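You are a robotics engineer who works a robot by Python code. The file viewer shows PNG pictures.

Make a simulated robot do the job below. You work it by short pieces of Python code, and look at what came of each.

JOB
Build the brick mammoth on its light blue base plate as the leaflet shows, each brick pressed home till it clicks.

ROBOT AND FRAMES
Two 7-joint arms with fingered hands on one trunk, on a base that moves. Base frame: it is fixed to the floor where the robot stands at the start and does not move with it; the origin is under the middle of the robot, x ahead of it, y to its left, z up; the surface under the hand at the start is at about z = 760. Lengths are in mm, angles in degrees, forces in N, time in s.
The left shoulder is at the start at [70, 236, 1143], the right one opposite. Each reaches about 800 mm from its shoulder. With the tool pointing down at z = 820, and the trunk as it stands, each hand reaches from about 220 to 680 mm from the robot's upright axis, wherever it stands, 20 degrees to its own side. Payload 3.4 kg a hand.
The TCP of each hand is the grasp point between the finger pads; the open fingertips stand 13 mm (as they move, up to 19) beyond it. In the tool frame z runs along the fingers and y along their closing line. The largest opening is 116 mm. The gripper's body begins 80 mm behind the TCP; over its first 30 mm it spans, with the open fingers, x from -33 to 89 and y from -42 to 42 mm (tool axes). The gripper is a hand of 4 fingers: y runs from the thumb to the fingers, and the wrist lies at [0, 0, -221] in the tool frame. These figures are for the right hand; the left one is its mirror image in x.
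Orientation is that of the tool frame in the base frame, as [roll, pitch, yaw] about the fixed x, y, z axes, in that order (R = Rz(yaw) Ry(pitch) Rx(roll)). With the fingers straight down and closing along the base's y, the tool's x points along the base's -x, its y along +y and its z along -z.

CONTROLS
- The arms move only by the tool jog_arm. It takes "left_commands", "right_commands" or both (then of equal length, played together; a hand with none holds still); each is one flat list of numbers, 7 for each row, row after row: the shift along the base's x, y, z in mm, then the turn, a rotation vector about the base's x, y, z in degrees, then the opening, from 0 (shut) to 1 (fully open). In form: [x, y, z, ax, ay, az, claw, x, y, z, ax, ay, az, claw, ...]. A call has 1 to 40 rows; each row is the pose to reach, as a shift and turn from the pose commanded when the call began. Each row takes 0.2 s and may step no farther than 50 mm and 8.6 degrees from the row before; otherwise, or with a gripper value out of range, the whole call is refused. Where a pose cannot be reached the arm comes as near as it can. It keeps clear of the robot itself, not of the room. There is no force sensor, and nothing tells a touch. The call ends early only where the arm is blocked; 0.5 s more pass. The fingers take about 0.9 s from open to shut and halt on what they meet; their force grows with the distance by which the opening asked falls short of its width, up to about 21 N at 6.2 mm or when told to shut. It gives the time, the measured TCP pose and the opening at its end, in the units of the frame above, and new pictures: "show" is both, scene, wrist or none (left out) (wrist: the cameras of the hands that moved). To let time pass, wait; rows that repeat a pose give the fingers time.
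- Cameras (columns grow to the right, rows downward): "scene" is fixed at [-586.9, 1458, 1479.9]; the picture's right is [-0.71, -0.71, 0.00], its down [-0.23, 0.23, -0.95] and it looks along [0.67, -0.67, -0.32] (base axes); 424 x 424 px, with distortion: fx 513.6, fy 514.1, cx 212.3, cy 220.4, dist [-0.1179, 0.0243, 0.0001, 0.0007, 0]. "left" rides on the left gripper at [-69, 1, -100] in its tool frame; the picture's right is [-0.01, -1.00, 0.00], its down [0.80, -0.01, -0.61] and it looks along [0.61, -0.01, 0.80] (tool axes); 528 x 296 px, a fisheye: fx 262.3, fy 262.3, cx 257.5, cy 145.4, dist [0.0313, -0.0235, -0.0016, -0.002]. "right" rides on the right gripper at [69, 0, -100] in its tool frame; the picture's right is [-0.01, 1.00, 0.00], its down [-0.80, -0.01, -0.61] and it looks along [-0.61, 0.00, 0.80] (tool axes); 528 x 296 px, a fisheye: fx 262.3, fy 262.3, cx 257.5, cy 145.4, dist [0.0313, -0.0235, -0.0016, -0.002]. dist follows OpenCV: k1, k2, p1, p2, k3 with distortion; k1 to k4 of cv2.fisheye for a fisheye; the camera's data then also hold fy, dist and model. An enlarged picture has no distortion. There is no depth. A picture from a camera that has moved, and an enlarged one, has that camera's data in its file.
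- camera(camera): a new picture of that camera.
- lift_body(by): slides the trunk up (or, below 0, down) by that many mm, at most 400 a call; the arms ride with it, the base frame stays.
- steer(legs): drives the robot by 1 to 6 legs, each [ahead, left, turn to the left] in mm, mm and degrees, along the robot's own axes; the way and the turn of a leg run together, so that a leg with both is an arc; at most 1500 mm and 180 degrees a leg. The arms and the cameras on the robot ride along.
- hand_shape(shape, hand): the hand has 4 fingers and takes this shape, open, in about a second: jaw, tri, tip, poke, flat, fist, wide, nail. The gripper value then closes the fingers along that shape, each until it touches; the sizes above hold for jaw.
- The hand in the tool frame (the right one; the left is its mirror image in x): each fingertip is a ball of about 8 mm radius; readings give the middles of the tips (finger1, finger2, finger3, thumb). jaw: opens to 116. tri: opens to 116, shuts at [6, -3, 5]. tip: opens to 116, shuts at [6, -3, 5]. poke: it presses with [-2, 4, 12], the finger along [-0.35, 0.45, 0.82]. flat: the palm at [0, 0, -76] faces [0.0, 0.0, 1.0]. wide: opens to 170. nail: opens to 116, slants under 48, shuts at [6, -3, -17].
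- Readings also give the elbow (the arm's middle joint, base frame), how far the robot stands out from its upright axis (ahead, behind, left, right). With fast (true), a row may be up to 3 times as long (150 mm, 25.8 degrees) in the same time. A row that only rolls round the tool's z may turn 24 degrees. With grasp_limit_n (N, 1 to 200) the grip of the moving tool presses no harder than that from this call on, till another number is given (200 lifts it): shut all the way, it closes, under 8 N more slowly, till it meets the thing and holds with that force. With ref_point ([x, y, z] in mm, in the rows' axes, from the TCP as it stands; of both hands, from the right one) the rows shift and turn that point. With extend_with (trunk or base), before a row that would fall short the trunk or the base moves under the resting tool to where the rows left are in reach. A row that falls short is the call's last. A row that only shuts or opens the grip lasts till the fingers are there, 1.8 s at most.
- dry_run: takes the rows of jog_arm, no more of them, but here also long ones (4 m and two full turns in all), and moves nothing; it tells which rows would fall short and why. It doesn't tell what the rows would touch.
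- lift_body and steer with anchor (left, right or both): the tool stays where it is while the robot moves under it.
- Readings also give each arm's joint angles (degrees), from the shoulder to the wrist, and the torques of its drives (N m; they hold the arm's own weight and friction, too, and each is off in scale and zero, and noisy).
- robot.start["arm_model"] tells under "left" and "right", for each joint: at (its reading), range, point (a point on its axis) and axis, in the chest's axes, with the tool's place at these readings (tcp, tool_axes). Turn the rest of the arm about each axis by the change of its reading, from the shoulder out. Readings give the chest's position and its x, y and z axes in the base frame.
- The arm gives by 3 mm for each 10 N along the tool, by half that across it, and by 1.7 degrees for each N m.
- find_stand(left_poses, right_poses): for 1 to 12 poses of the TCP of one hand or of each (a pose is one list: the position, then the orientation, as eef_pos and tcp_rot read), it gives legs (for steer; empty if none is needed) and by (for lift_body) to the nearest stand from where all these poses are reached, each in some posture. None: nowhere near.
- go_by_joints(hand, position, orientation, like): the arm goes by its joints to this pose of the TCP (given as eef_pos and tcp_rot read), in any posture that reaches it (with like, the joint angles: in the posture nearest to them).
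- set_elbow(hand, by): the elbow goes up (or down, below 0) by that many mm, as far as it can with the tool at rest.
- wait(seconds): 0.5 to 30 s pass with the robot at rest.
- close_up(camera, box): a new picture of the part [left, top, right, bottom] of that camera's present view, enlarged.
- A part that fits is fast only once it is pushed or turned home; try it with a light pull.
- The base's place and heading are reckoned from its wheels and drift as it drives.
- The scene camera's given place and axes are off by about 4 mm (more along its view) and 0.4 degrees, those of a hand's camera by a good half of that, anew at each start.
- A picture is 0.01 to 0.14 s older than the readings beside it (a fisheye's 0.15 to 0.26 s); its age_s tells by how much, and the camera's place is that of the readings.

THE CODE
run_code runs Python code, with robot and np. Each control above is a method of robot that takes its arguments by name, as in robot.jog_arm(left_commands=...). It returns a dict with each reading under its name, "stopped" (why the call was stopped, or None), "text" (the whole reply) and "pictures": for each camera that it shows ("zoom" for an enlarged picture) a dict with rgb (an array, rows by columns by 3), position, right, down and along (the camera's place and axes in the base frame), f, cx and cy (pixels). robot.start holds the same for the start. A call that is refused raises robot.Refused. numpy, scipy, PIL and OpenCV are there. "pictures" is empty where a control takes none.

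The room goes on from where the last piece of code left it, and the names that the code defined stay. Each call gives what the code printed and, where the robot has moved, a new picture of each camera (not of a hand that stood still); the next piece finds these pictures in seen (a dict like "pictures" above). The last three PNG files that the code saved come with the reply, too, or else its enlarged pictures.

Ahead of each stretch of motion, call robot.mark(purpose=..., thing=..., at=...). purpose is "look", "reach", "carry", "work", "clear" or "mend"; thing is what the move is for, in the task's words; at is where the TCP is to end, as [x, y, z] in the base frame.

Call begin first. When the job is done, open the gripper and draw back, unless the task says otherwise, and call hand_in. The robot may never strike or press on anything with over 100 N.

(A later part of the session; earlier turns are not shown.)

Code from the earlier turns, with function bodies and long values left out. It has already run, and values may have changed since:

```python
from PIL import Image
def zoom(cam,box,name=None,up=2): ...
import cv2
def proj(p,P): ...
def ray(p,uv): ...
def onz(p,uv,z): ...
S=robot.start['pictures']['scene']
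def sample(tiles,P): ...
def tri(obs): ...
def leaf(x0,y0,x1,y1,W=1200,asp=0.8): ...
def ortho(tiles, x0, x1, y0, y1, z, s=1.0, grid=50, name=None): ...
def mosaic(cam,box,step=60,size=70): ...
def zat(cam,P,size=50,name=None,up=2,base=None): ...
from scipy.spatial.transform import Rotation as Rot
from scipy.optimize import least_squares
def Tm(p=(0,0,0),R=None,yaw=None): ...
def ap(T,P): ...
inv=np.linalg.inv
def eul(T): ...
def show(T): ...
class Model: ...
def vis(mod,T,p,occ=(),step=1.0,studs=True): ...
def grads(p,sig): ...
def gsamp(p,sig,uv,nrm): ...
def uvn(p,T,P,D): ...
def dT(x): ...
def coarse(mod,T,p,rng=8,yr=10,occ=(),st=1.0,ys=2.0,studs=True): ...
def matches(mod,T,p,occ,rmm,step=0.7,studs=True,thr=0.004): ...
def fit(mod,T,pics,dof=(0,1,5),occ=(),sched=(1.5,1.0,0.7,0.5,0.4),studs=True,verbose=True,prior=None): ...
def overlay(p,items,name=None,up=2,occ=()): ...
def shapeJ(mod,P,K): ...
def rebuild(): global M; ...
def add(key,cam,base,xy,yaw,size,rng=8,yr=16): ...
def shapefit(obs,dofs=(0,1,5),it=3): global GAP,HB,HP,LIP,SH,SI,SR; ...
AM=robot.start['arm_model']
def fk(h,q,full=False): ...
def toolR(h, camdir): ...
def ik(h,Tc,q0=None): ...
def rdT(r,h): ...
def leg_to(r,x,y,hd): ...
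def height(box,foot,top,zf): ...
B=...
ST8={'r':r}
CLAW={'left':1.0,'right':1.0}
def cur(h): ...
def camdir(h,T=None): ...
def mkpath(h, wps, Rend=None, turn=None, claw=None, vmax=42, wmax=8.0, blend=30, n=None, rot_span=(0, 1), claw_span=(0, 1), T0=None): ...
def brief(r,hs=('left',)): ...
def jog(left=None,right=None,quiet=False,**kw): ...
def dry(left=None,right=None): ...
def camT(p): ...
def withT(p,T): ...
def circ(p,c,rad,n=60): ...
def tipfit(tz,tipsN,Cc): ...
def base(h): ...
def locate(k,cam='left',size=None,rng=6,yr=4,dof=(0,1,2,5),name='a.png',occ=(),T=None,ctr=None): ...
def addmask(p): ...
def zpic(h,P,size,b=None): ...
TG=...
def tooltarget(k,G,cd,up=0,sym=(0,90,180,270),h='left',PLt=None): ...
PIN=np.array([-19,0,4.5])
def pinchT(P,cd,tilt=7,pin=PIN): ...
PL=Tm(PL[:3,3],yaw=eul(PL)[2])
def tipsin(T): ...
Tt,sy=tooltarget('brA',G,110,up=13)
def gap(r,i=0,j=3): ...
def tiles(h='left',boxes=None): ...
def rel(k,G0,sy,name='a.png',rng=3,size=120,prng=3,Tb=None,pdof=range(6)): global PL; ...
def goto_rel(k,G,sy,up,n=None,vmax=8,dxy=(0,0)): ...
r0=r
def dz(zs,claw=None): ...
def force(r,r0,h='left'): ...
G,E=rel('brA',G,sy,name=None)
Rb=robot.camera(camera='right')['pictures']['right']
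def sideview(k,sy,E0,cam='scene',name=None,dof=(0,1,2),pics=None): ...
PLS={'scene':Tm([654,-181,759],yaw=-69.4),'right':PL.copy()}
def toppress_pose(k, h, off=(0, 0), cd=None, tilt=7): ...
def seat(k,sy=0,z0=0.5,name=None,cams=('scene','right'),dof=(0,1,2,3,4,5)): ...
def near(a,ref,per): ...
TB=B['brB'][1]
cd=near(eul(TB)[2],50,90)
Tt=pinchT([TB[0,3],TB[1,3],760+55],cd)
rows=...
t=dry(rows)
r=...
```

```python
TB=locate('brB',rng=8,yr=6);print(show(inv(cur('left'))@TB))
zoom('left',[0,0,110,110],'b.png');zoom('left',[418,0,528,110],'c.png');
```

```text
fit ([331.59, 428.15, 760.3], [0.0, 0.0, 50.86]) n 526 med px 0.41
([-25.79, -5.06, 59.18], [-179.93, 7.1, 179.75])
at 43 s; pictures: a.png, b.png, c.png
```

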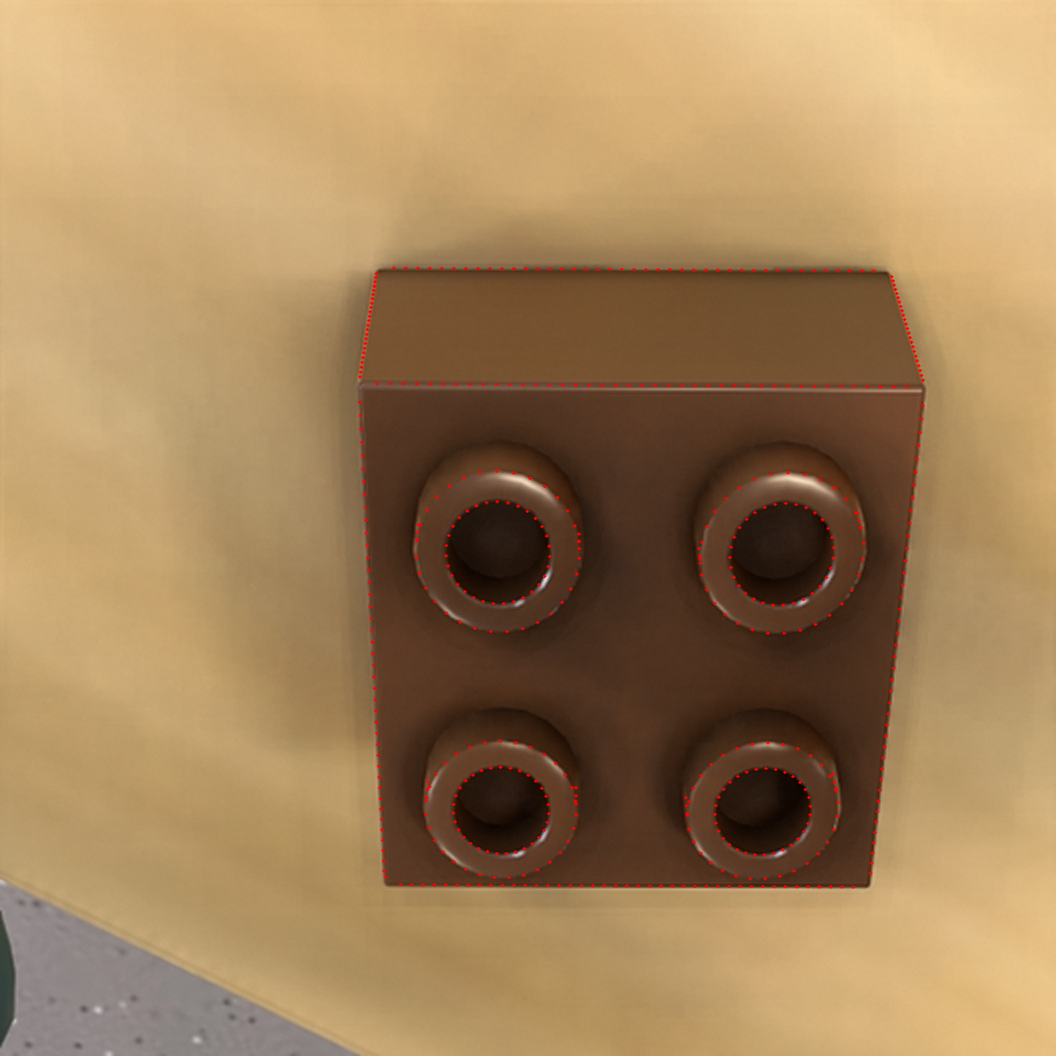

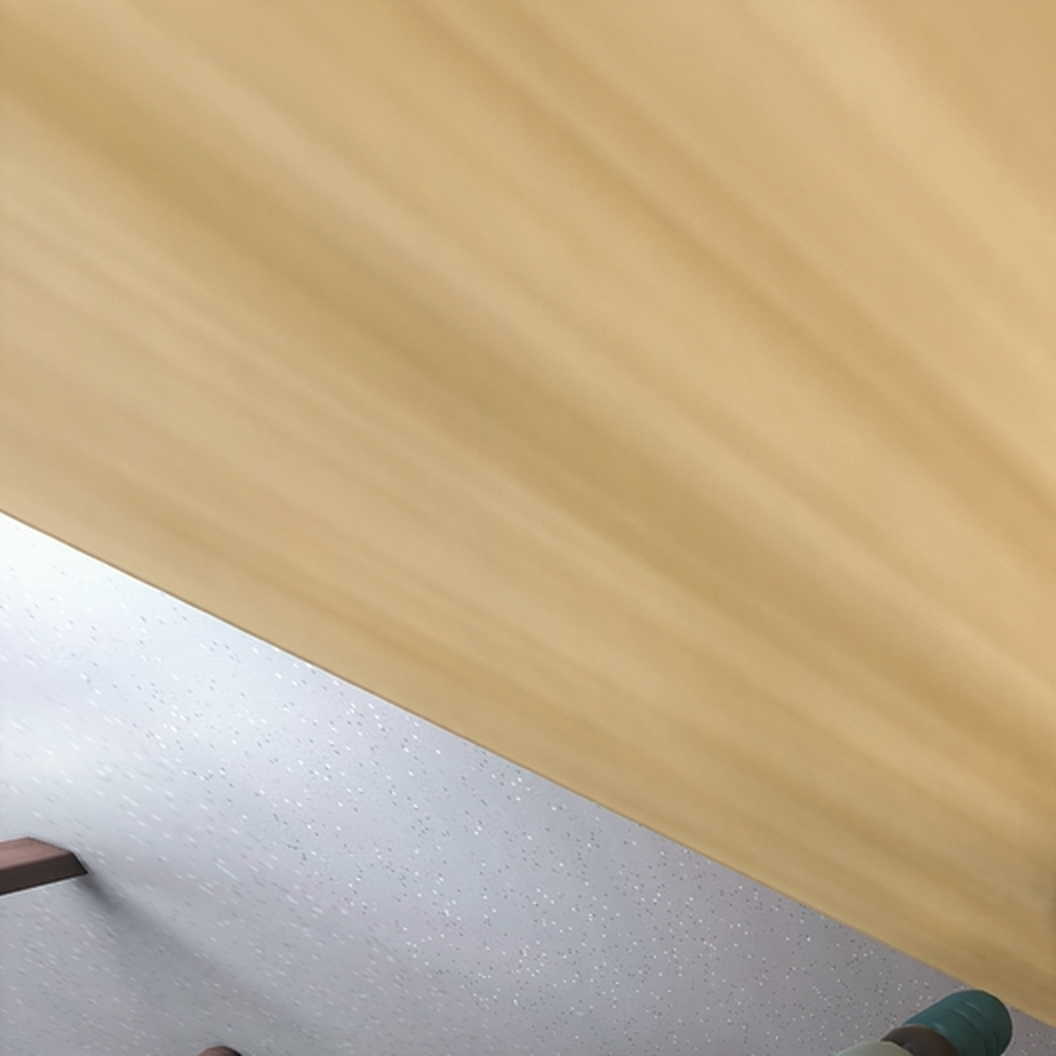

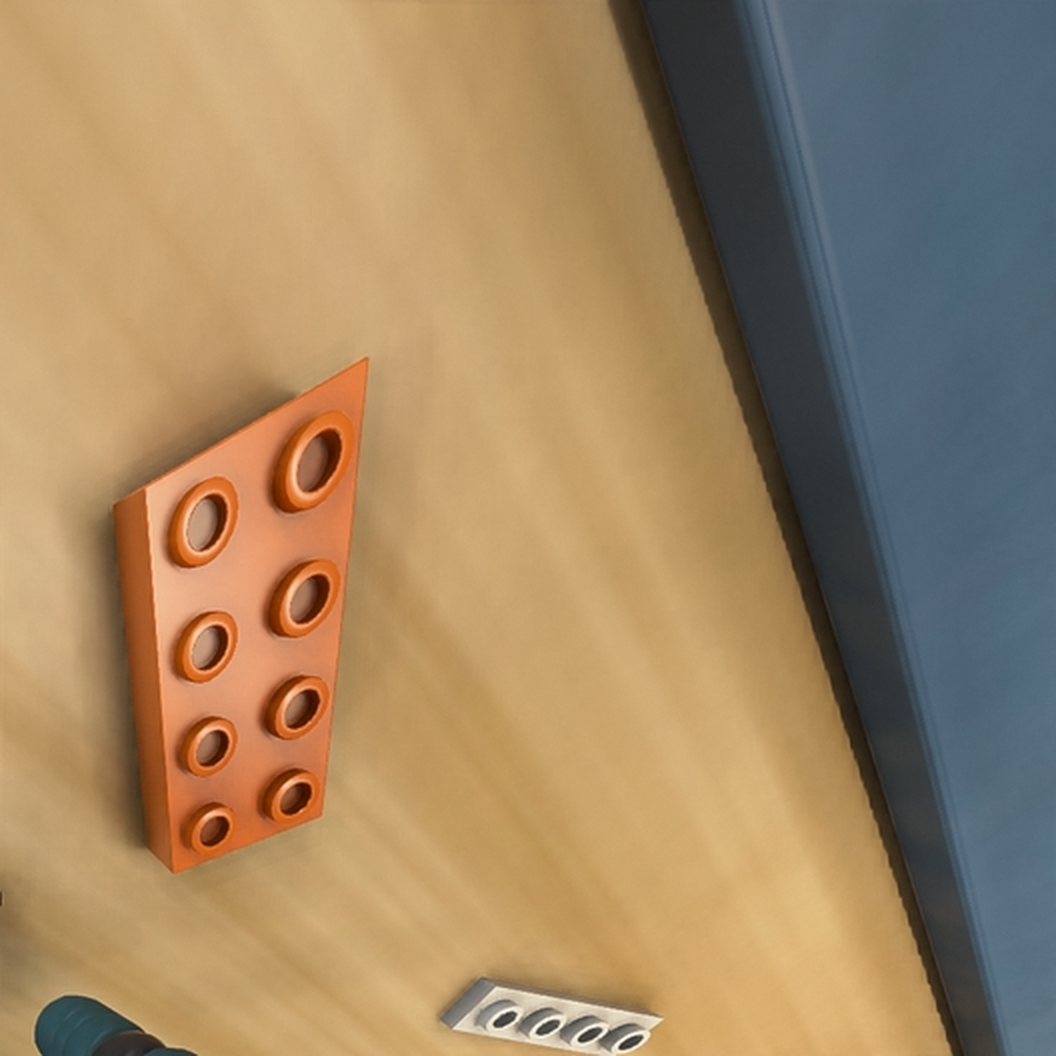

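```python
Tt=pinchT(TB[:3,3]+[0,0,12],near(eul(TB)[2],50,90))
r=jog(mkpath('left',[Tt[:3,3]+[0,0,22],Tt[:3,3]],Tt[:3,:3],claw=0.37,vmax=20,blend=10))
```

```text
left [319.9, 416.1, 779.5] [-179.9, -7.1, -129.4] w 41.8 q [56.8, 106.2, -94.5, 84.3, -73.8, 62.3, -82.2] tips [[-18.7, 27.9, 5.2], [19.3, 29.4, 5.0], [19.4, -29.1, 5.4], [-19.0, -29.2, 5.0]]
t 44.1 stopped None chest [275.3, -249.7, 1140.8]
at 44 s; pictures: scene, left
```

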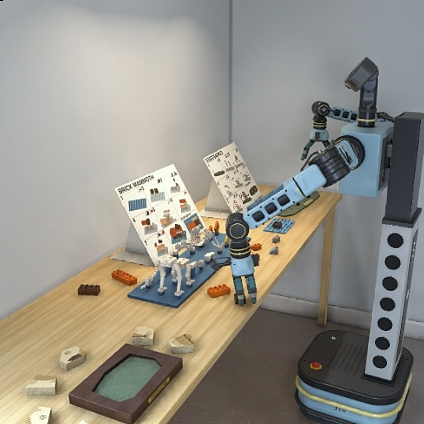

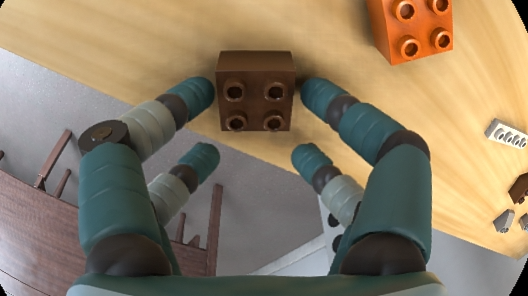

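```python
TB=locate('brB',T=TB,rng=3,yr=2,size=130,name=None);tipsin(TB)
def close_on(T,P,width,pin=PIN,sq=9.5):
    d=list(ap(T,P)-ap(cur('left'),pin));c=(width-sq)/116;c0=CLAW['left'];cm=(width+4)/116
    assert np.linalg.norm(d)<6,d
    return jog([d+[0,0,0,min(cm,c0)],d+[0,0,0,(cm+c)/2],d+[0,0,0,c],d+[0,0,0,c]])
r=close_on(TB,[0,0,12],31.6)
robot.mark(purpose='carry',thing='brown 2x2 brick',at=list(ap(PL,[16+19,0,24])))
if gap(r)>36:r=jog(dz([4,12,22]))
```

```text
fit ([331.43, 430.46, 761.01], [0.0, 0.0, 50.82]) n 516 med px 0.37
tips in brick frame [[-0.4, 27.7, 11.0], [-38.1, 29.3, 15.9], [-38.4, -29.2, 15.6], [-0.3, -29.4, 11.2]] pinch [-0.1 -0.2 11.7]
left [319.9, 416.2, 779.5] [-179.9, -7.1, -129.4] w 25.8 q [56.8, 106.3, -94.5, 84.3, -73.8, 62.2, -82.2] tips [[-19.5, 20.1, 4.1], [19.4, 6.4, -1.2], [18.6, -4.4, -0.2], [-19.4, -20.6, 3.6]]
t 45.9 stopped None chest [275.4, -249.6, 1140.8]
left [321.2, 416.0, 800.4] [-179.9, -7.1, -129.4] w 24.4 q [57.0, 108.7, -91.3, 86.2, -74.5, 65.6, -81.7] tips [[-19.5, 20.1, 4.1], [19.6, 8.0, 0.4], [19.1, -6.0, 0.5], [-19.0, -22.1, 3.9]]
t 47.1 stopped None chest [275.3, -249.6, 1140.8]
at 47 s; pictures: scene, left, 359_zoom.png
```

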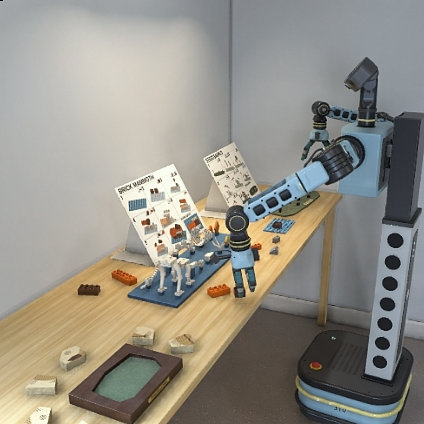

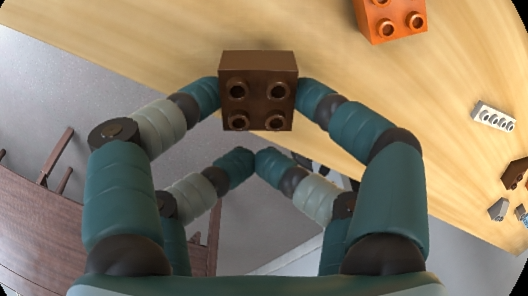

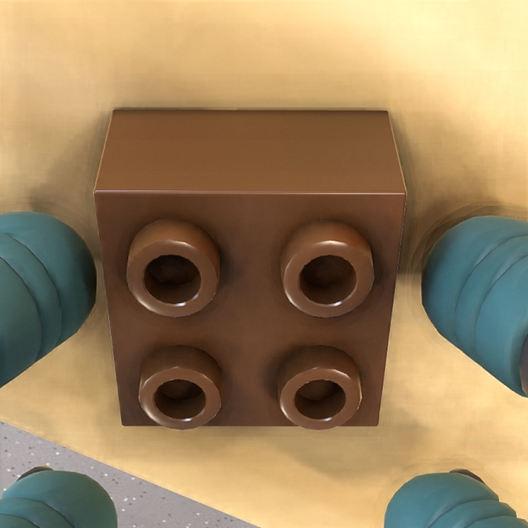

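```python
def inhand(k,T,size=130,name=None,rng=3):
    Tb=locate(k,T=T,rng=rng,yr=4,size=size,dof=range(6),name=name);G=inv(cur('left'))@Tb;print('G',show(G));tipsin(Tb);return G
G=inhand('brB',Tm([0,0,21])@TB)
Tt,sy=tooltarget('brB',G,110,up=9);print(show(Tt),sy)
p0=cur('left')[:3,3]
rows=mkpath('left',[p0+[30,-30,55],[520,170,870],[620,-80,865],Tt[:3,3]+[0,0,55],Tt[:3,3]],Tt[:3,:3],blend=70,vmax=46,rot_span=(0,0.85))
print(len(rows));t=dry(rows)
if t.startswith('every row'):r=jog(rows)
```

```text
fit ([333.46, 429.63, 781.62], [-0.18, 0.31, 50.71]) n 486 med px 0.34
G ([-20.49, -0.79, 16.38], [179.91, 6.79, 179.9])
tips in brick frame [[0.5, 20.9, 12.3], [-37.9, 8.8, 20.6], [-37.4, -5.2, 20.4], [-0.0, -21.3, 12.5]] pinch [-0.1  0.8 12. ]
([669.54, -220.02, 793.66], [179.83, -6.94, -69.02]) 180
22
every row is in reach
left fingertips at the last pose, as now bent (base frame): [[643.0, -211.0, 788.0], [669.0, -241.0, 796.0], [681.0, -236.0, 796.0], [682.0, -196.0, 787.0]]
left [669.8, -220.0, 794.4] [179.5, -6.9, -68.9] w 24.7 q [64.2, 9.0, -85.9, 91.8, -114.8, 83.7, 87.7] tips [[-19.5, 20.1, 4.1], [19.6, 8.0, 0.4], [19.8, -6.4, 0.1], [-19.0, -22.1, 3.9]]
t 52.8 stopped None chest [276.8, -251.9, 1143.3]
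at 53 s; pictures: scene, left, 364_zoom.png
```

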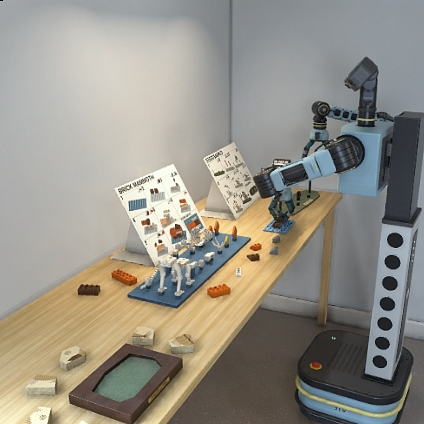

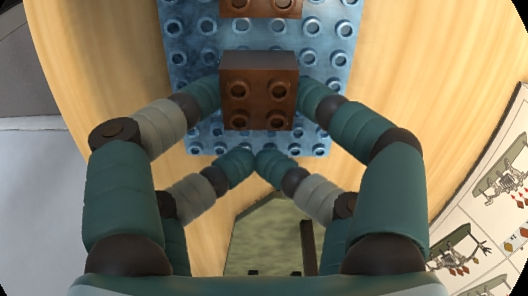

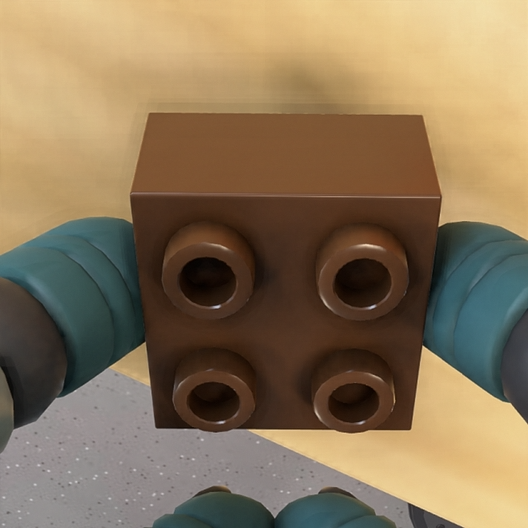

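```python
G,E=rel('brB',G,sy)
```

```text
plate ([658.21, -186.38, 758.9], [-0.1, -0.27, -69.09])
G ([-20.65, -0.99, 16.7], [-179.91, 6.91, 179.98])
brick vs target (plate axes) ([1.13, -0.42, 9.95], [-0.49, 0.27, 0.15])
at 53 s; pictures: a.png
```

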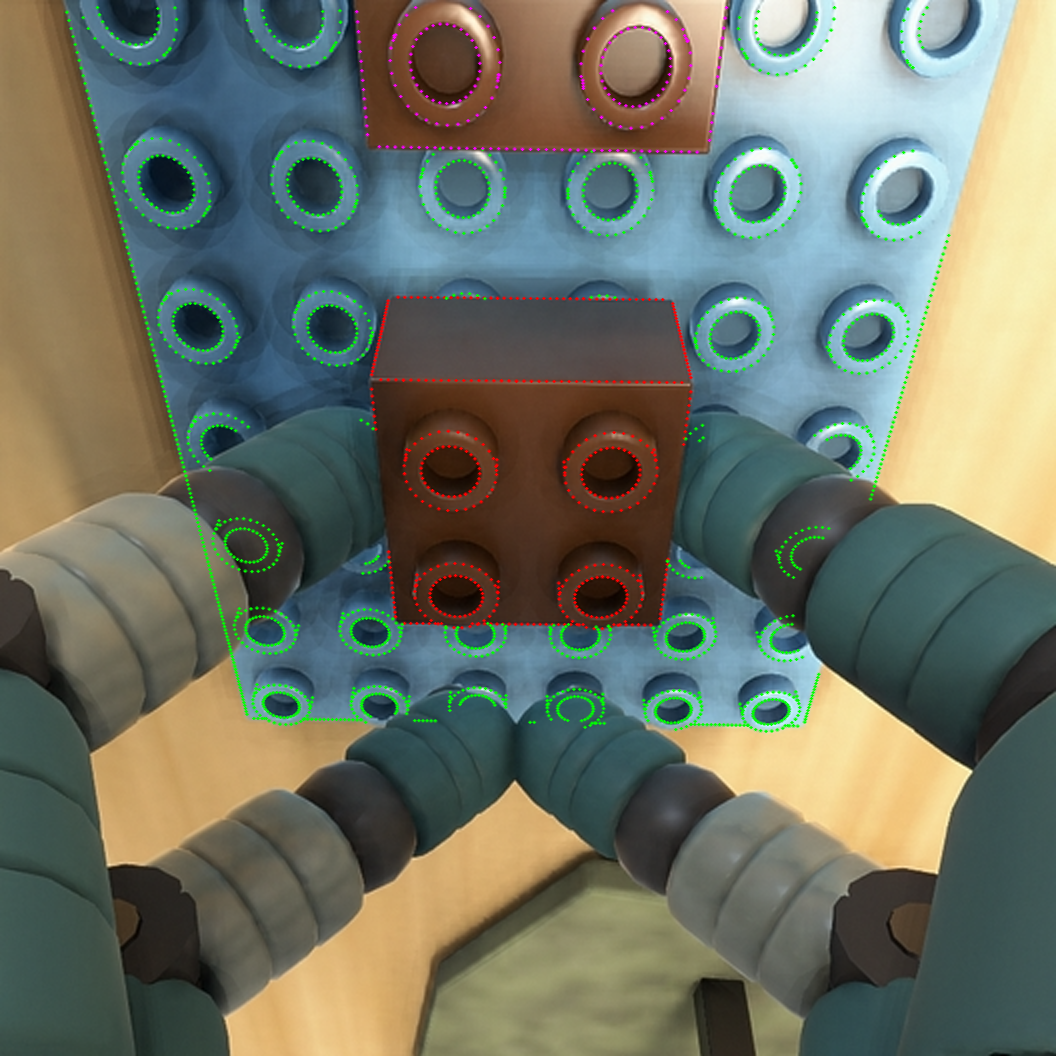

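```python
r=jog(goto_rel('brB',G,sy,5.8));r0=r
```

```text
left [669.2, -218.4, 790.5] [-179.9, -7.0, -68.8] w 24.6 q [63.9, 9.4, -86.4, 92.1, -115.7, 83.0, 87.9] tips [[-18.8, 19.8, 4.7], [19.6, 7.8, -0.3], [19.0, -7.2, 1.7], [-19.0, -22.1, 3.9]]
t 53.7 stopped None chest [276.8, -252.0, 1143.3]
at 54 s; pictures: scene, left
```

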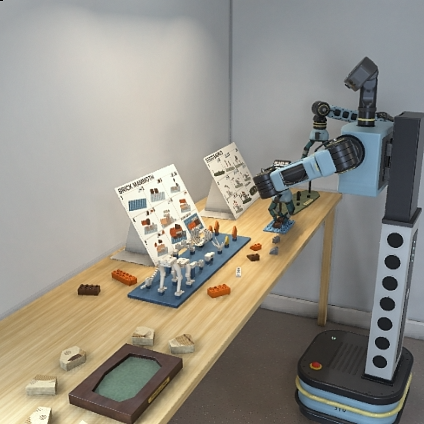

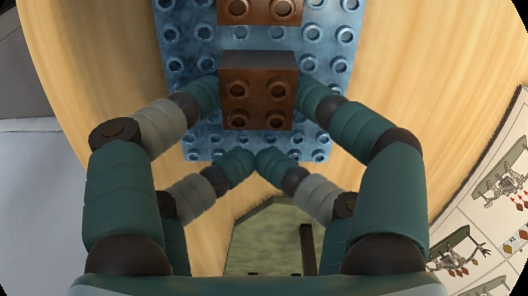

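```python
G,E=rel('brB',G,sy,name=None)
if np.linalg.norm(E[:2,3])<0.7:
    robot.mark(purpose='work',thing='brown 2x2 brick',at=list((PL@TG['brB']@Tm(yaw=sy)@inv(G))[:3,3]))
    r=jog(goto_rel('brB',G,sy,-1.5,n=3));print(force(r,r0))
```

```text
plate ([657.84, -186.48, 759.13], [-0.1, -0.14, -68.93])
G ([-20.72, -0.94, 16.65], [179.53, 6.92, 179.93])
brick vs target (plate axes) ([-0.65, 0.03, 5.88], [0.66, 0.06, 0.21])
left [670.0, -222.0, 788.1] [179.7, -6.9, -69.3] w 25.5 q [63.5, 9.0, -86.5, 91.0, -115.5, 82.6, 86.8] tips [[-19.3, 19.0, 4.4], [18.9, 7.0, -0.4], [19.6, -5.5, 0.2], [-19.0, -22.1, 3.9]]
t 54.9 stopped None chest [274.6, -252.3, 1143.0]
(array([0.3, 1.1, 8.3]), 7.8)
at 55 s; pictures: scene, left, 383_zoom.png, 384_zoom.png, 385_zoom.png
```

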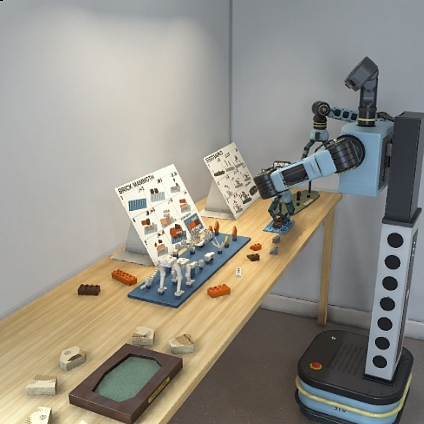

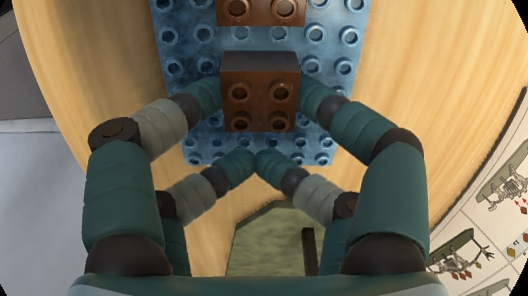

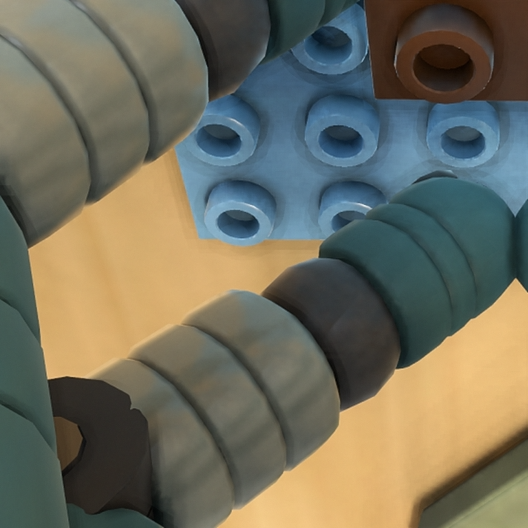

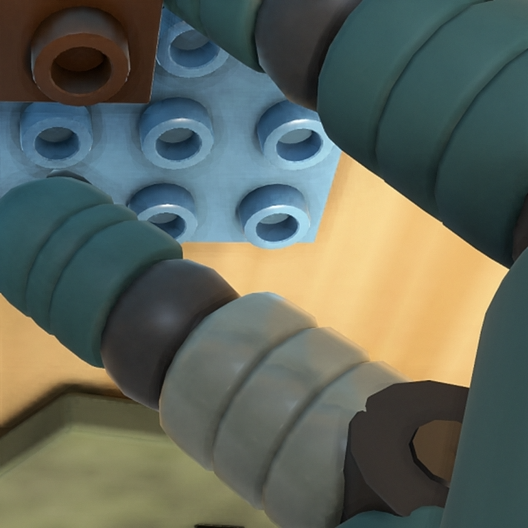

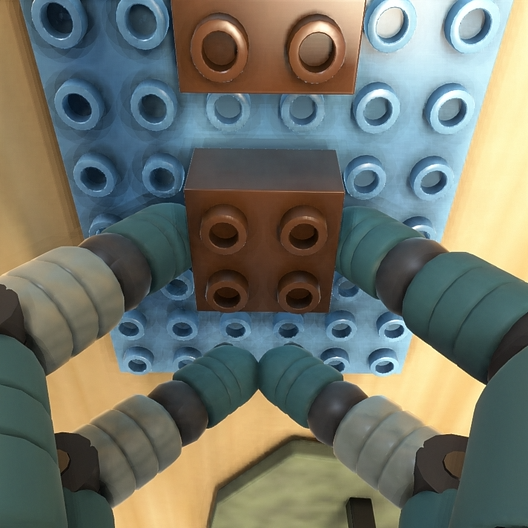

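```python
G,E=rel('brB',G,sy,name=None);zat('scene',ap(PLS['scene'],[16,0,15]),30,'b.png',base=S,up=1);
```

```text
plate ([658.97, -188.81, 760.86], [-0.14, -0.07, -68.95])
G ([-20.87, -1.52, 15.02], [-179.62, 7.7, 179.72])
brick vs target (plate axes) ([0.05, -0.1, 3.39], [-0.57, 0.87, -0.12])
at 55 s; pictures: b.png
```

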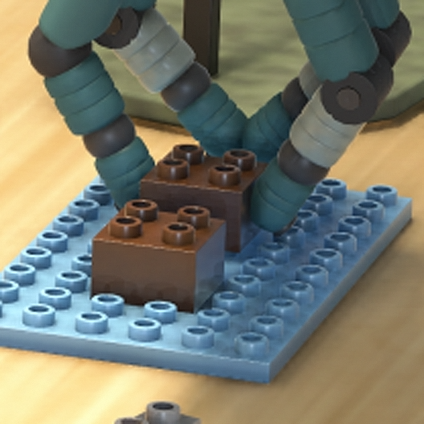

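```python
def release_and_press(k,give,hnow,off=(0,0),htop=19.2,over=11,openw=0.37,cd=None,tilt=7,lift_extra=0):
    # give: how far the command is below the hand now; hnow: how proud the brick stands
    T0=cur('left');Ta=toppress_pose(k,htop+hnow+15.5+lift_extra,off,cd,tilt);Tb=toppress_pose(k,htop+12.7-over,off,cd,tilt)
    da=Ta[:3,3]-T0[:3,3]+[0,0,give];db=Tb[:3,3]-T0[:3,3]+[0,0,give]
    rv=list(np.degrees(Rot.from_matrix(Ta[:3,:3]@T0[:3,:3].T).as_rotvec()));z3=[0,0,0]
    c0=CLAW['left'];u=np.array([0,0,give])
    rows=[list(u*0.6)+z3+[(c0+openw)/2],list(u)+z3+[openw],list(u+[0,0,(da[2]-give)*0.45])+z3+[openw],list(da)+rv+[openw],list(da)+rv+[0]]
    rows+=[list(da+(db-da)*f)+rv+[0] for f in (0.3,0.55,0.8,1)]
    return jog(rows)
r=release_and_press('brB',3.3,3.0);print(force(r,r0))
```

```text
left [666.0, -220.2, 802.0] [179.2, -6.6, -68.8] w 0.0 q [64.7, 9.0, -85.3, 91.8, -113.8, 84.5, 87.5] tips [[-18.6, 6.6, 2.1], [18.7, 10.0, 3.7], [18.9, -1.3, 3.3], [-18.6, -3.7, 4.2]]
t 59.5 stopped None chest [273.6, -253.0, 1143.0]
(array([-5.1,  1.8, 20.3]), 17.1)
at 59 s; pictures: scene, left
```

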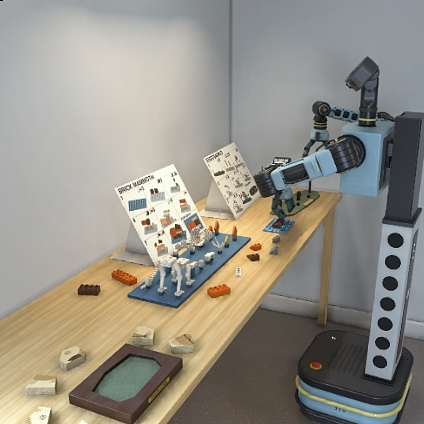

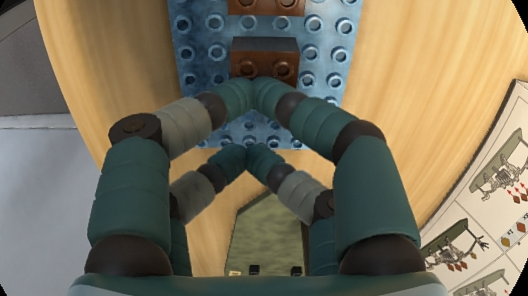

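```python
G2,E=rel('brB',G,sy,name=None,Tb=PL@TG['brB']@Tm([0,0,0.6],yaw=sy),size=100);seat('brB')
zat('scene',ap(PLS['scene'],[0,0,15]),30,'b.png',base=S);
```

```text
plate ([656.11, -186.47, 760.69], [-1.09, 1.31, -68.58])
G ([-22.93, -3.85, 33.53], [179.59, 7.82, -179.93])
brick vs target (plate axes) ([-0.02, 0.24, -0.71], [0.72, -0.08, -0.4])
brB z by ('scene', 'right') [0.84, 0.5] joint ([-0.01, 0.33, 0.55], [-0.11, -0.17, -0.58])
at 59 s; pictures: b.png
```

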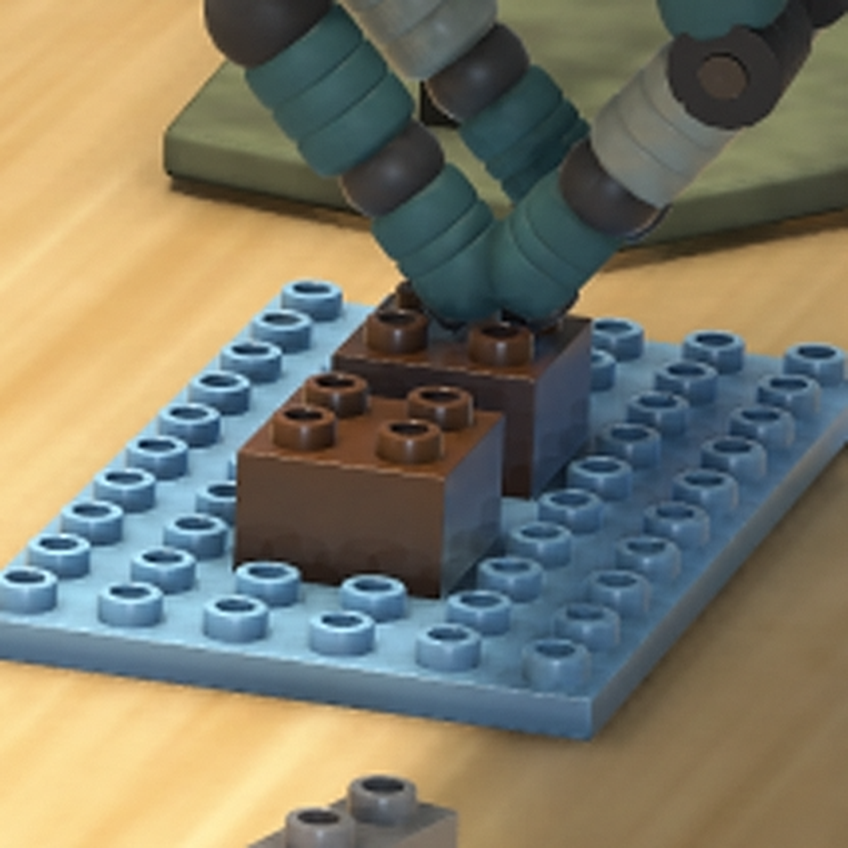

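```python
def snap(P,size=30):return zat('scene',ap(PLS['scene'],P),size,base=S)['rgb'].astype(float)
def diff(pre,post,name='b.png'):Image.fromarray(cv2.resize(np.hstack([pre,post,np.clip(128+3*(post-pre),0,255)]).astype(np.uint8),None,fx=1.4,fy=1.4,interpolation=cv2.INTER_CUBIC)).save(name)
pre=snap([0,0,15])
r=jog(dz([-2.5,-5]));print(force(r,r0))
diff(pre,snap([0,0,15]))
```

```text
left [666.5, -221.2, 802.1] [179.4, -6.5, -68.8] w 0.0 q [64.6, 8.7, -85.5, 91.5, -114.0, 84.5, 87.5] tips [[-19.3, 6.5, 0.6], [18.6, 9.7, 3.4], [18.9, 0.5, 3.3], [-18.6, -3.7, 4.2]]
t 60.5 stopped None chest [272.1, -252.7, 1142.2]
(array([-6. ,  2.9, 29.8]), 25.5)
at 60 s; pictures: scene, b.png
```

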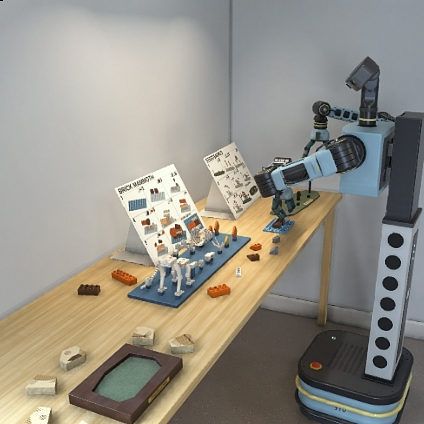

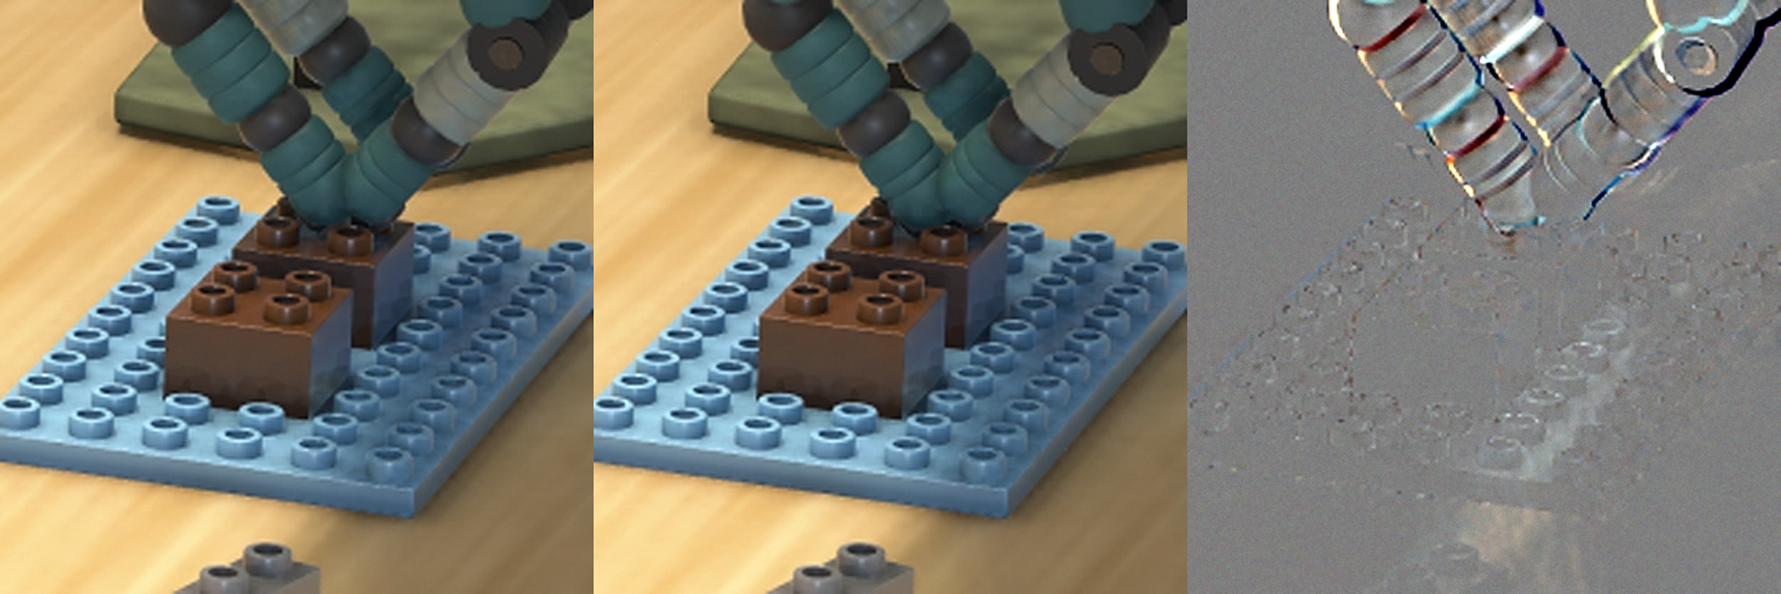

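```python
PLACED=['brA','brB']
PL=Tm([658.3,-187.5,759.6],yaw=-68.95)
Tg=B['gs'][1];print(show(Tg));cd=eul(Tg)[2]+180
Tt=pinchT(ap(Tg,[-3,0,55]),cd);p0=cur('left')[:3,3]
rowsg=mkpath('left',[p0+[0,0,65],Tt[:3,3]+[0,0,30],Tt[:3,3],Tt[:3,3]-[0,0,43]],Tt[:3,:3],turn=100,claw=0.45,blend=40,rot_span=(0.1,0.85))
dry(rowsg)
Cc=Tm(r['chest position'],yaw=15.1)
for q0 in ([65,40,-85,130,-115,85,150],[30,30,-40,130,-130,100,150],[90,60,-120,130,-115,70,160]):
    q,e,mg=ik('left',inv(Cc)@pinchT(ap(Tg,[-3,0,12]),cd),q0);print(np.round(q),round(e,1),round(mg))
```

```text
([490.32, 59.75, 759.0], [0.0, 0.0, 32.21])
left hand would fall short: row 15 (row 15: joint 4 at its end (1 is at the shoulder); short by 29.0 mm and 8.0 degrees; another posture of the arm reaches the last pose; with extend_with the robot looks for a place from which the rows are in reach)
left fingertips at the last pose, as now bent (base frame): [[494.0, 55.0, 760.0], [528.0, 72.0, 763.0], [523.0, 80.0, 763.0], [490.0, 64.0, 757.0]]
[ -12.   53.  -17.  139. -142.   96.  153.] 0.0 5
[ -12.   53.  -17.  139. -142.   96.  153.] 0.0 5
[ -12.   53.  -17.  139. -142.   96.  153.] 0.0 5
at 60 s; pictures: scene
```

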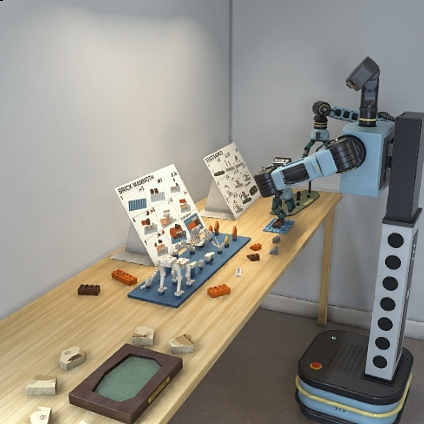

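```python
def selfmotion(Tw,Cc,h='left',j3s=range(-140,1,20)):
    m=AM[h];lo,hi=np.array(m['range']).T;lo=lo.copy();hi=hi.copy();lo[6]=-400;hi[6]=400;Tc=inv(Cc)@Tw
    for j3 in j3s:
        def res(x):
            q=np.r_[x[:2],j3,x[2:]];E=fk(h,q)
            return np.r_[E[:3,3]-Tc[:3,3],Rot.from_matrix(E[:3,:3].T@Tc[:3,:3]).as_rotvec()*300]
        s=least_squares(res,[60,50,120,-110,80,120],bounds=(np.delete(lo,2),np.delete(hi,2)))
        if s.cost<1:
            q=np.r_[s.x[:2],j3,s.x[2:]];print('   ',np.round(q),'elbow',np.round(ap(Cc,fk(h,q,True)[1][3])))
for dzz,back in((0,0),(80,0),(0,70),(50,50)):
    Cc=Tm([276-back,-250-back*0.27,1143+dzz],yaw=15.1);print(dzz,back);selfmotion(pinchT(ap(Tg,[-3,0,12]),cd),Cc)
```

```text
0 0
    [ 103.   71. -140.  139. -125.   63.  184.] elbow [ 321.  266. 1147.]
    [  84.   75. -120.  139. -127.   69.  180.] elbow [ 300.  267. 1120.]
    [  65.   77. -100.  139. -128.   72.  177.] elbow [ 287.  265. 1102.]
    [  45.   77.  -80.  139. -130.   75.  174.] elbow [ 276.  262. 1085.]
    [  26.   75.  -60.  139. -131.   79.  171.] elbow [ 264.  257. 1066.]
    [   7.   71.  -40.  139. -134.   84.  167.] elbow [ 248.  246. 1039.]
    [ -11.   57.  -20.  139. -141.   94.  156.] elbow [219. 209. 984.]
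80 0
    [  88.   60. -140.  127. -137.   53.  193.] elbow [ 366.  253. 1198.]
    [  70.   67. -120.  127. -138.   60.  185.] elbow [ 331.  258. 1167.]
    [  52.   69. -100.  127. -139.   64.  179.] elbow [ 306.  256. 1145.]
    [  33.   69.  -80.  127. -141.   68.  174.] elbow [ 285.  250. 1124.]
    [  15.   67.  -60.  127. -143.   72.  169.] elbow [ 263.  240. 1102.]
    [  -3.   60.  -40.  127. -147.   78.  161.] elbow [ 234.  218. 1071.]
    [ -18.   43.  -20.  127. -155.   86.  145.] elbow [ 195.  158. 1020.]
0 70
    [ 107.   58. -140.  125. -112.   56.  179.] elbow [ 304.  232. 1171.]
    [  90.   65. -120.  125. -116.   65.  174.] elbow [ 279.  241. 1130.]
    [  72.   68. -100.  125. -119.   71.  171.] elbow [ 262.  241. 1099.]
    [  53.   68.  -80.  125. -122.   77.  167.] elbow [ 249.  237. 1071.]
    [  35.   65.  -60.  125. -126.   82.  163.] elbow [ 234.  229. 1041.]
    [  17.   58.  -40.  125. -132.   90.  157.] elbow [218. 209. 999.]
    [   2.   41.  -20.  125. -144.  102.  144.] elbow [199. 152. 933.]
50 50
    [  97.   57. -140.  123. -122.   52.  185.] elbow [ 334.  235. 1194.]
    [  80.   64. -120.  123. -125.   61.  178.] elbow [ 302.  243. 1156.]
    [  62.   67. -100.  123. -128.   67.  173.] elbow [ 279.  242. 1127.]
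    [  44.   67.  -80.  123. -131.   72.  169.] elbow [ 260.  237. 1101.]
    [  26.   64.  -60.  123. -134.   77.  164.] elbow [ 241.  227. 1072.]
    [   8.   57.  -40.  123. -139.   84.  156.] elbow [ 217.  204. 1034.]
    [  -6.   39.  -20.  123. -151.   94.  142.] elbow [190. 142. 975.]
at 60 s; pictures: none, as the robot has not moved
```

```python
SH_=np.array([-50,-65,0.])
Tt=pinchT(ap(Tg,[-4,0,58])-SH_,cd);p0=cur('left')[:3,3]
rowsg=mkpath('left',[p0+[0,0,70],Tt[:3,3]+[0,0,35],Tt[:3,3]+[0,0,15]],Tt[:3,:3],turn=100,claw=0.45,blend=35,rot_span=(0.12,1),claw_span=(0.2,0.8))
test=np.vstack([rowsg,rowsg[-1]+[0,0,-46,0,0,0,0]])
t=dry(test);print(len(rowsg))
if t.startswith('every row'):
    robot.mark(purpose='reach',thing='grey slope brick',at=list(pinchT(ap(Tg,[-4,0,12]),cd)[:3,3]))
    r=jog(rowsg)
    x0,y0,h0=r['robot x, y, heading']
    r=robot.steer(legs=[leg_to(r,x0+SH_[0],y0+SH_[1],h0)]);ST8['r']=r;brief(r);print(r['robot x, y, heading'])
```

```text
every row is in reach
left fingertips at the last pose, as now bent (base frame): [[543.0, 120.0, 775.0], [577.0, 136.0, 778.0], [572.0, 145.0, 778.0], [539.0, 129.0, 772.0]]
17
left [555.1, 135.8, 824.8] [-179.8, -7.5, 32.3] w 51.6 q [48.4, 80.4, -67.1, 130.4, -114.1, 77.7, 158.4] tips [[-18.6, 34.5, 4.7], [19.9, 34.2, 4.8], [19.7, -34.3, 4.8], [-17.7, -33.6, 4.6]]
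t 64.4 stopped None chest [274.2, -250.7, 1143.2]
left [506.6, 71.7, 824.5] [-179.7, -7.5, 32.0] w 51.6 q [48.5, 80.2, -67.1, 130.2, -114.2, 77.8, 158.3] tips [[-18.6, 34.5, 4.7], [19.9, 34.2, 4.8], [19.7, -34.3, 4.8], [-17.7, -33.6, 4.6]]
t 66.1 stopped None chest [226.2, -314.8, 1142.2]
[223.5, -313.9, 15.1]
at 66 s; pictures: scene, right, left
```

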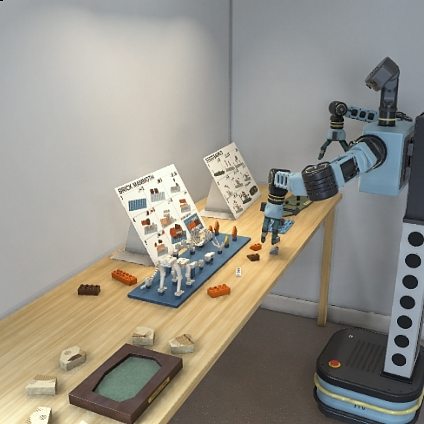

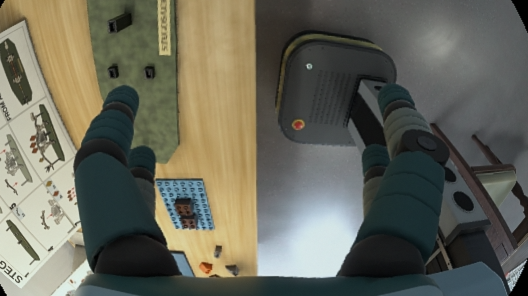

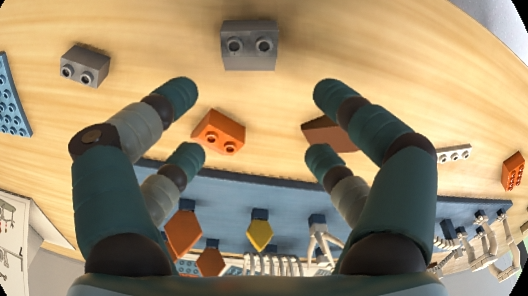

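```python
Tg=locate('gs',rng=8,yr=4);print(show(inv(cur('left'))@Tg));B['gs'][1]=Tg
for k in('g12','os'):B[k][1]=locate(k,rng=8,yr=4,name=None,dof=(0,1,2,5))
PLS['right']=PLS['right'].copy()
for k in PLACED:seat(k)
print(show(PLS['right']))
zat('scene',ap(PLS['scene'],[0,0,15]),36,'b.png',base=S);
```

```text
fit ([493.36, 59.1, 760.11], [0.0, 0.0, 32.08]) n 432 med px 0.45
([-26.15, 3.99, 61.48], [179.71, -7.5, -0.04])
fit ([556.74, -35.88, 759.94], [0.0, 0.0, 5.01]) n 373 med px 0.31
fit ([567.98, 75.32, 760.1], [0.0, 0.0, -6.01]) n 476 med px 0.44
brA z by ('scene', 'right') [0.68, 0.45] joint ([-0.69, 0.22, 0.14], [-0.03, 0.72, 0.17])
brB z by ('scene', 'right') [0.36, 0.39] joint ([-0.32, 0.16, 0.33], [0.25, 0.61, 0.03])
([659.67, -182.4, 756.61], [-0.16, 0.0, -68.85])
at 66 s; pictures: a.png, b.png
```

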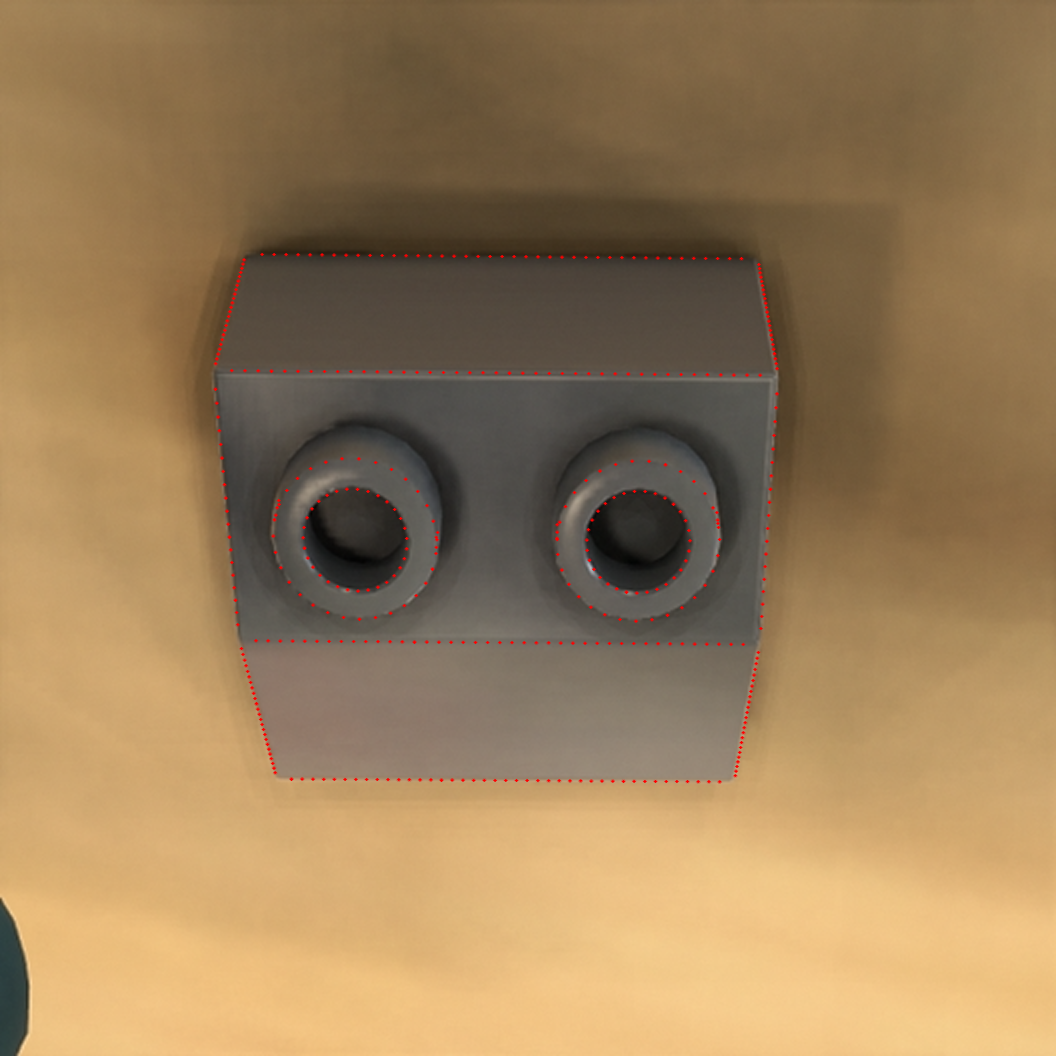

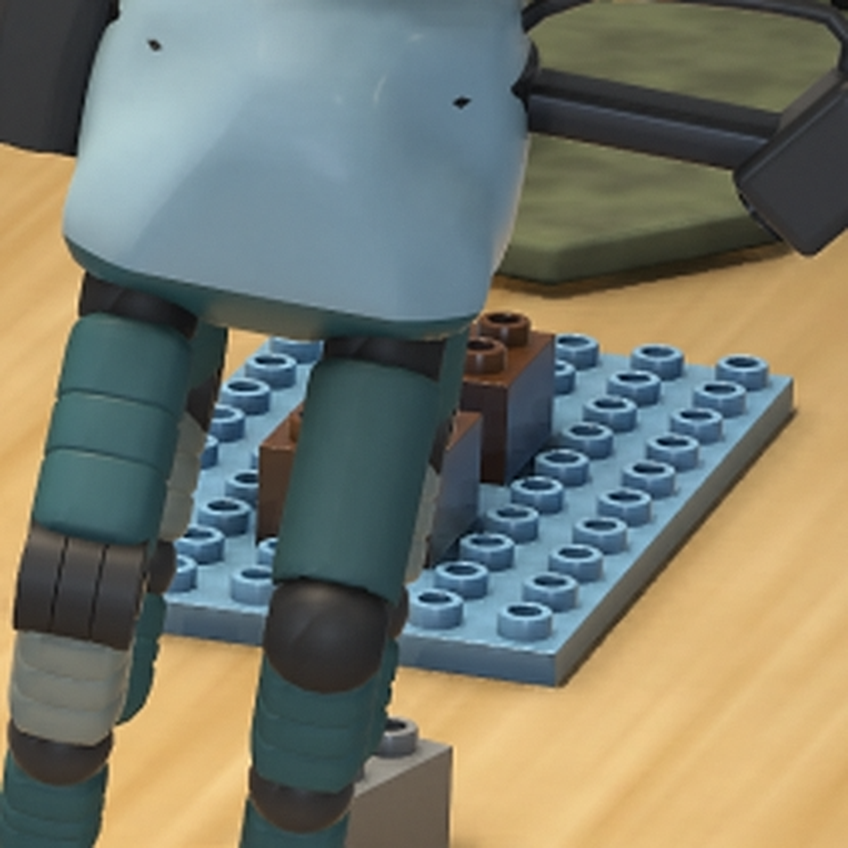

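```python
Tt=pinchT(ap(Tg,[-3,0,12]),eul(Tg)[2]+180)
r=jog(mkpath('left',[Tt[:3,3]+[0,0,24],Tt[:3,3]],Tt[:3,:3],claw=0.37,vmax=20,blend=10))
```

```text
left [506.6, 64.8, 777.5] [-179.9, -7.0, 31.9] w 41.8 q [43.9, 76.4, -70.4, 126.1, -120.6, 73.3, 159.6] tips [[-19.3, 28.7, 5.5], [18.4, 29.0, 5.3], [18.7, -29.0, 5.8], [-17.9, -29.2, 4.8]]
t 67.9 stopped None chest [225.2, -315.3, 1141.8]
at 68 s; pictures: scene, left
```

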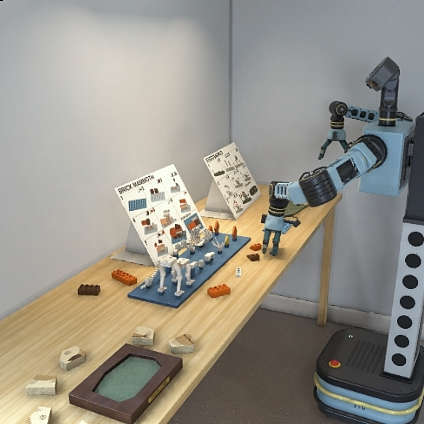

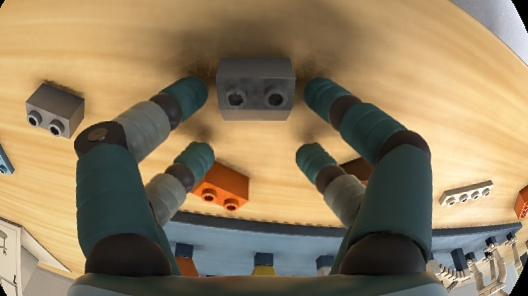

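```python
Tg=locate('gs',T=Tg,rng=3,yr=2,size=130,name=None);tipsin(Tg)
r=close_on(Tg,[-3,0,12],31.6)
robot.mark(purpose='carry',thing='grey slope brick',at=list(ap(PL,[61+19,0,24])))
if gap(r)>36:r=jog(dz([4,12,22]))
```

```text
fit ([493.75, 56.67, 759.52], [0.0, 0.0, 32.22]) n 436 med px 0.53
tips in brick frame [[-3.4, -28.6, 10.1], [34.0, -29.1, 14.9], [34.6, 28.9, 14.6], [-1.8, 29.3, 11.1]] pinch [-3.1  0.1 11.2]
left [505.6, 64.1, 778.2] [-179.9, -7.0, 31.9] w 25.9 q [43.9, 76.4, -70.3, 126.1, -120.4, 73.4, 159.6] tips [[-18.6, 21.4, 3.9], [18.6, 5.0, 0.2], [19.1, -5.6, 0.8], [-18.5, -21.3, 2.4]]
t 69.6 stopped None chest [225.3, -315.3, 1141.8]
left [505.0, 64.5, 802.2] [-179.9, -7.0, 32.0] w 24.9 q [45.6, 78.0, -68.3, 128.4, -117.4, 76.0, 159.3] tips [[-18.6, 21.4, 3.9], [18.5, 7.6, 0.2], [18.8, -7.9, 0.8], [-18.4, -21.1, 3.0]]
t 70.8 stopped None chest [225.2, -315.4, 1141.8]
at 71 s; pictures: scene, left, 437_zoom.png
```

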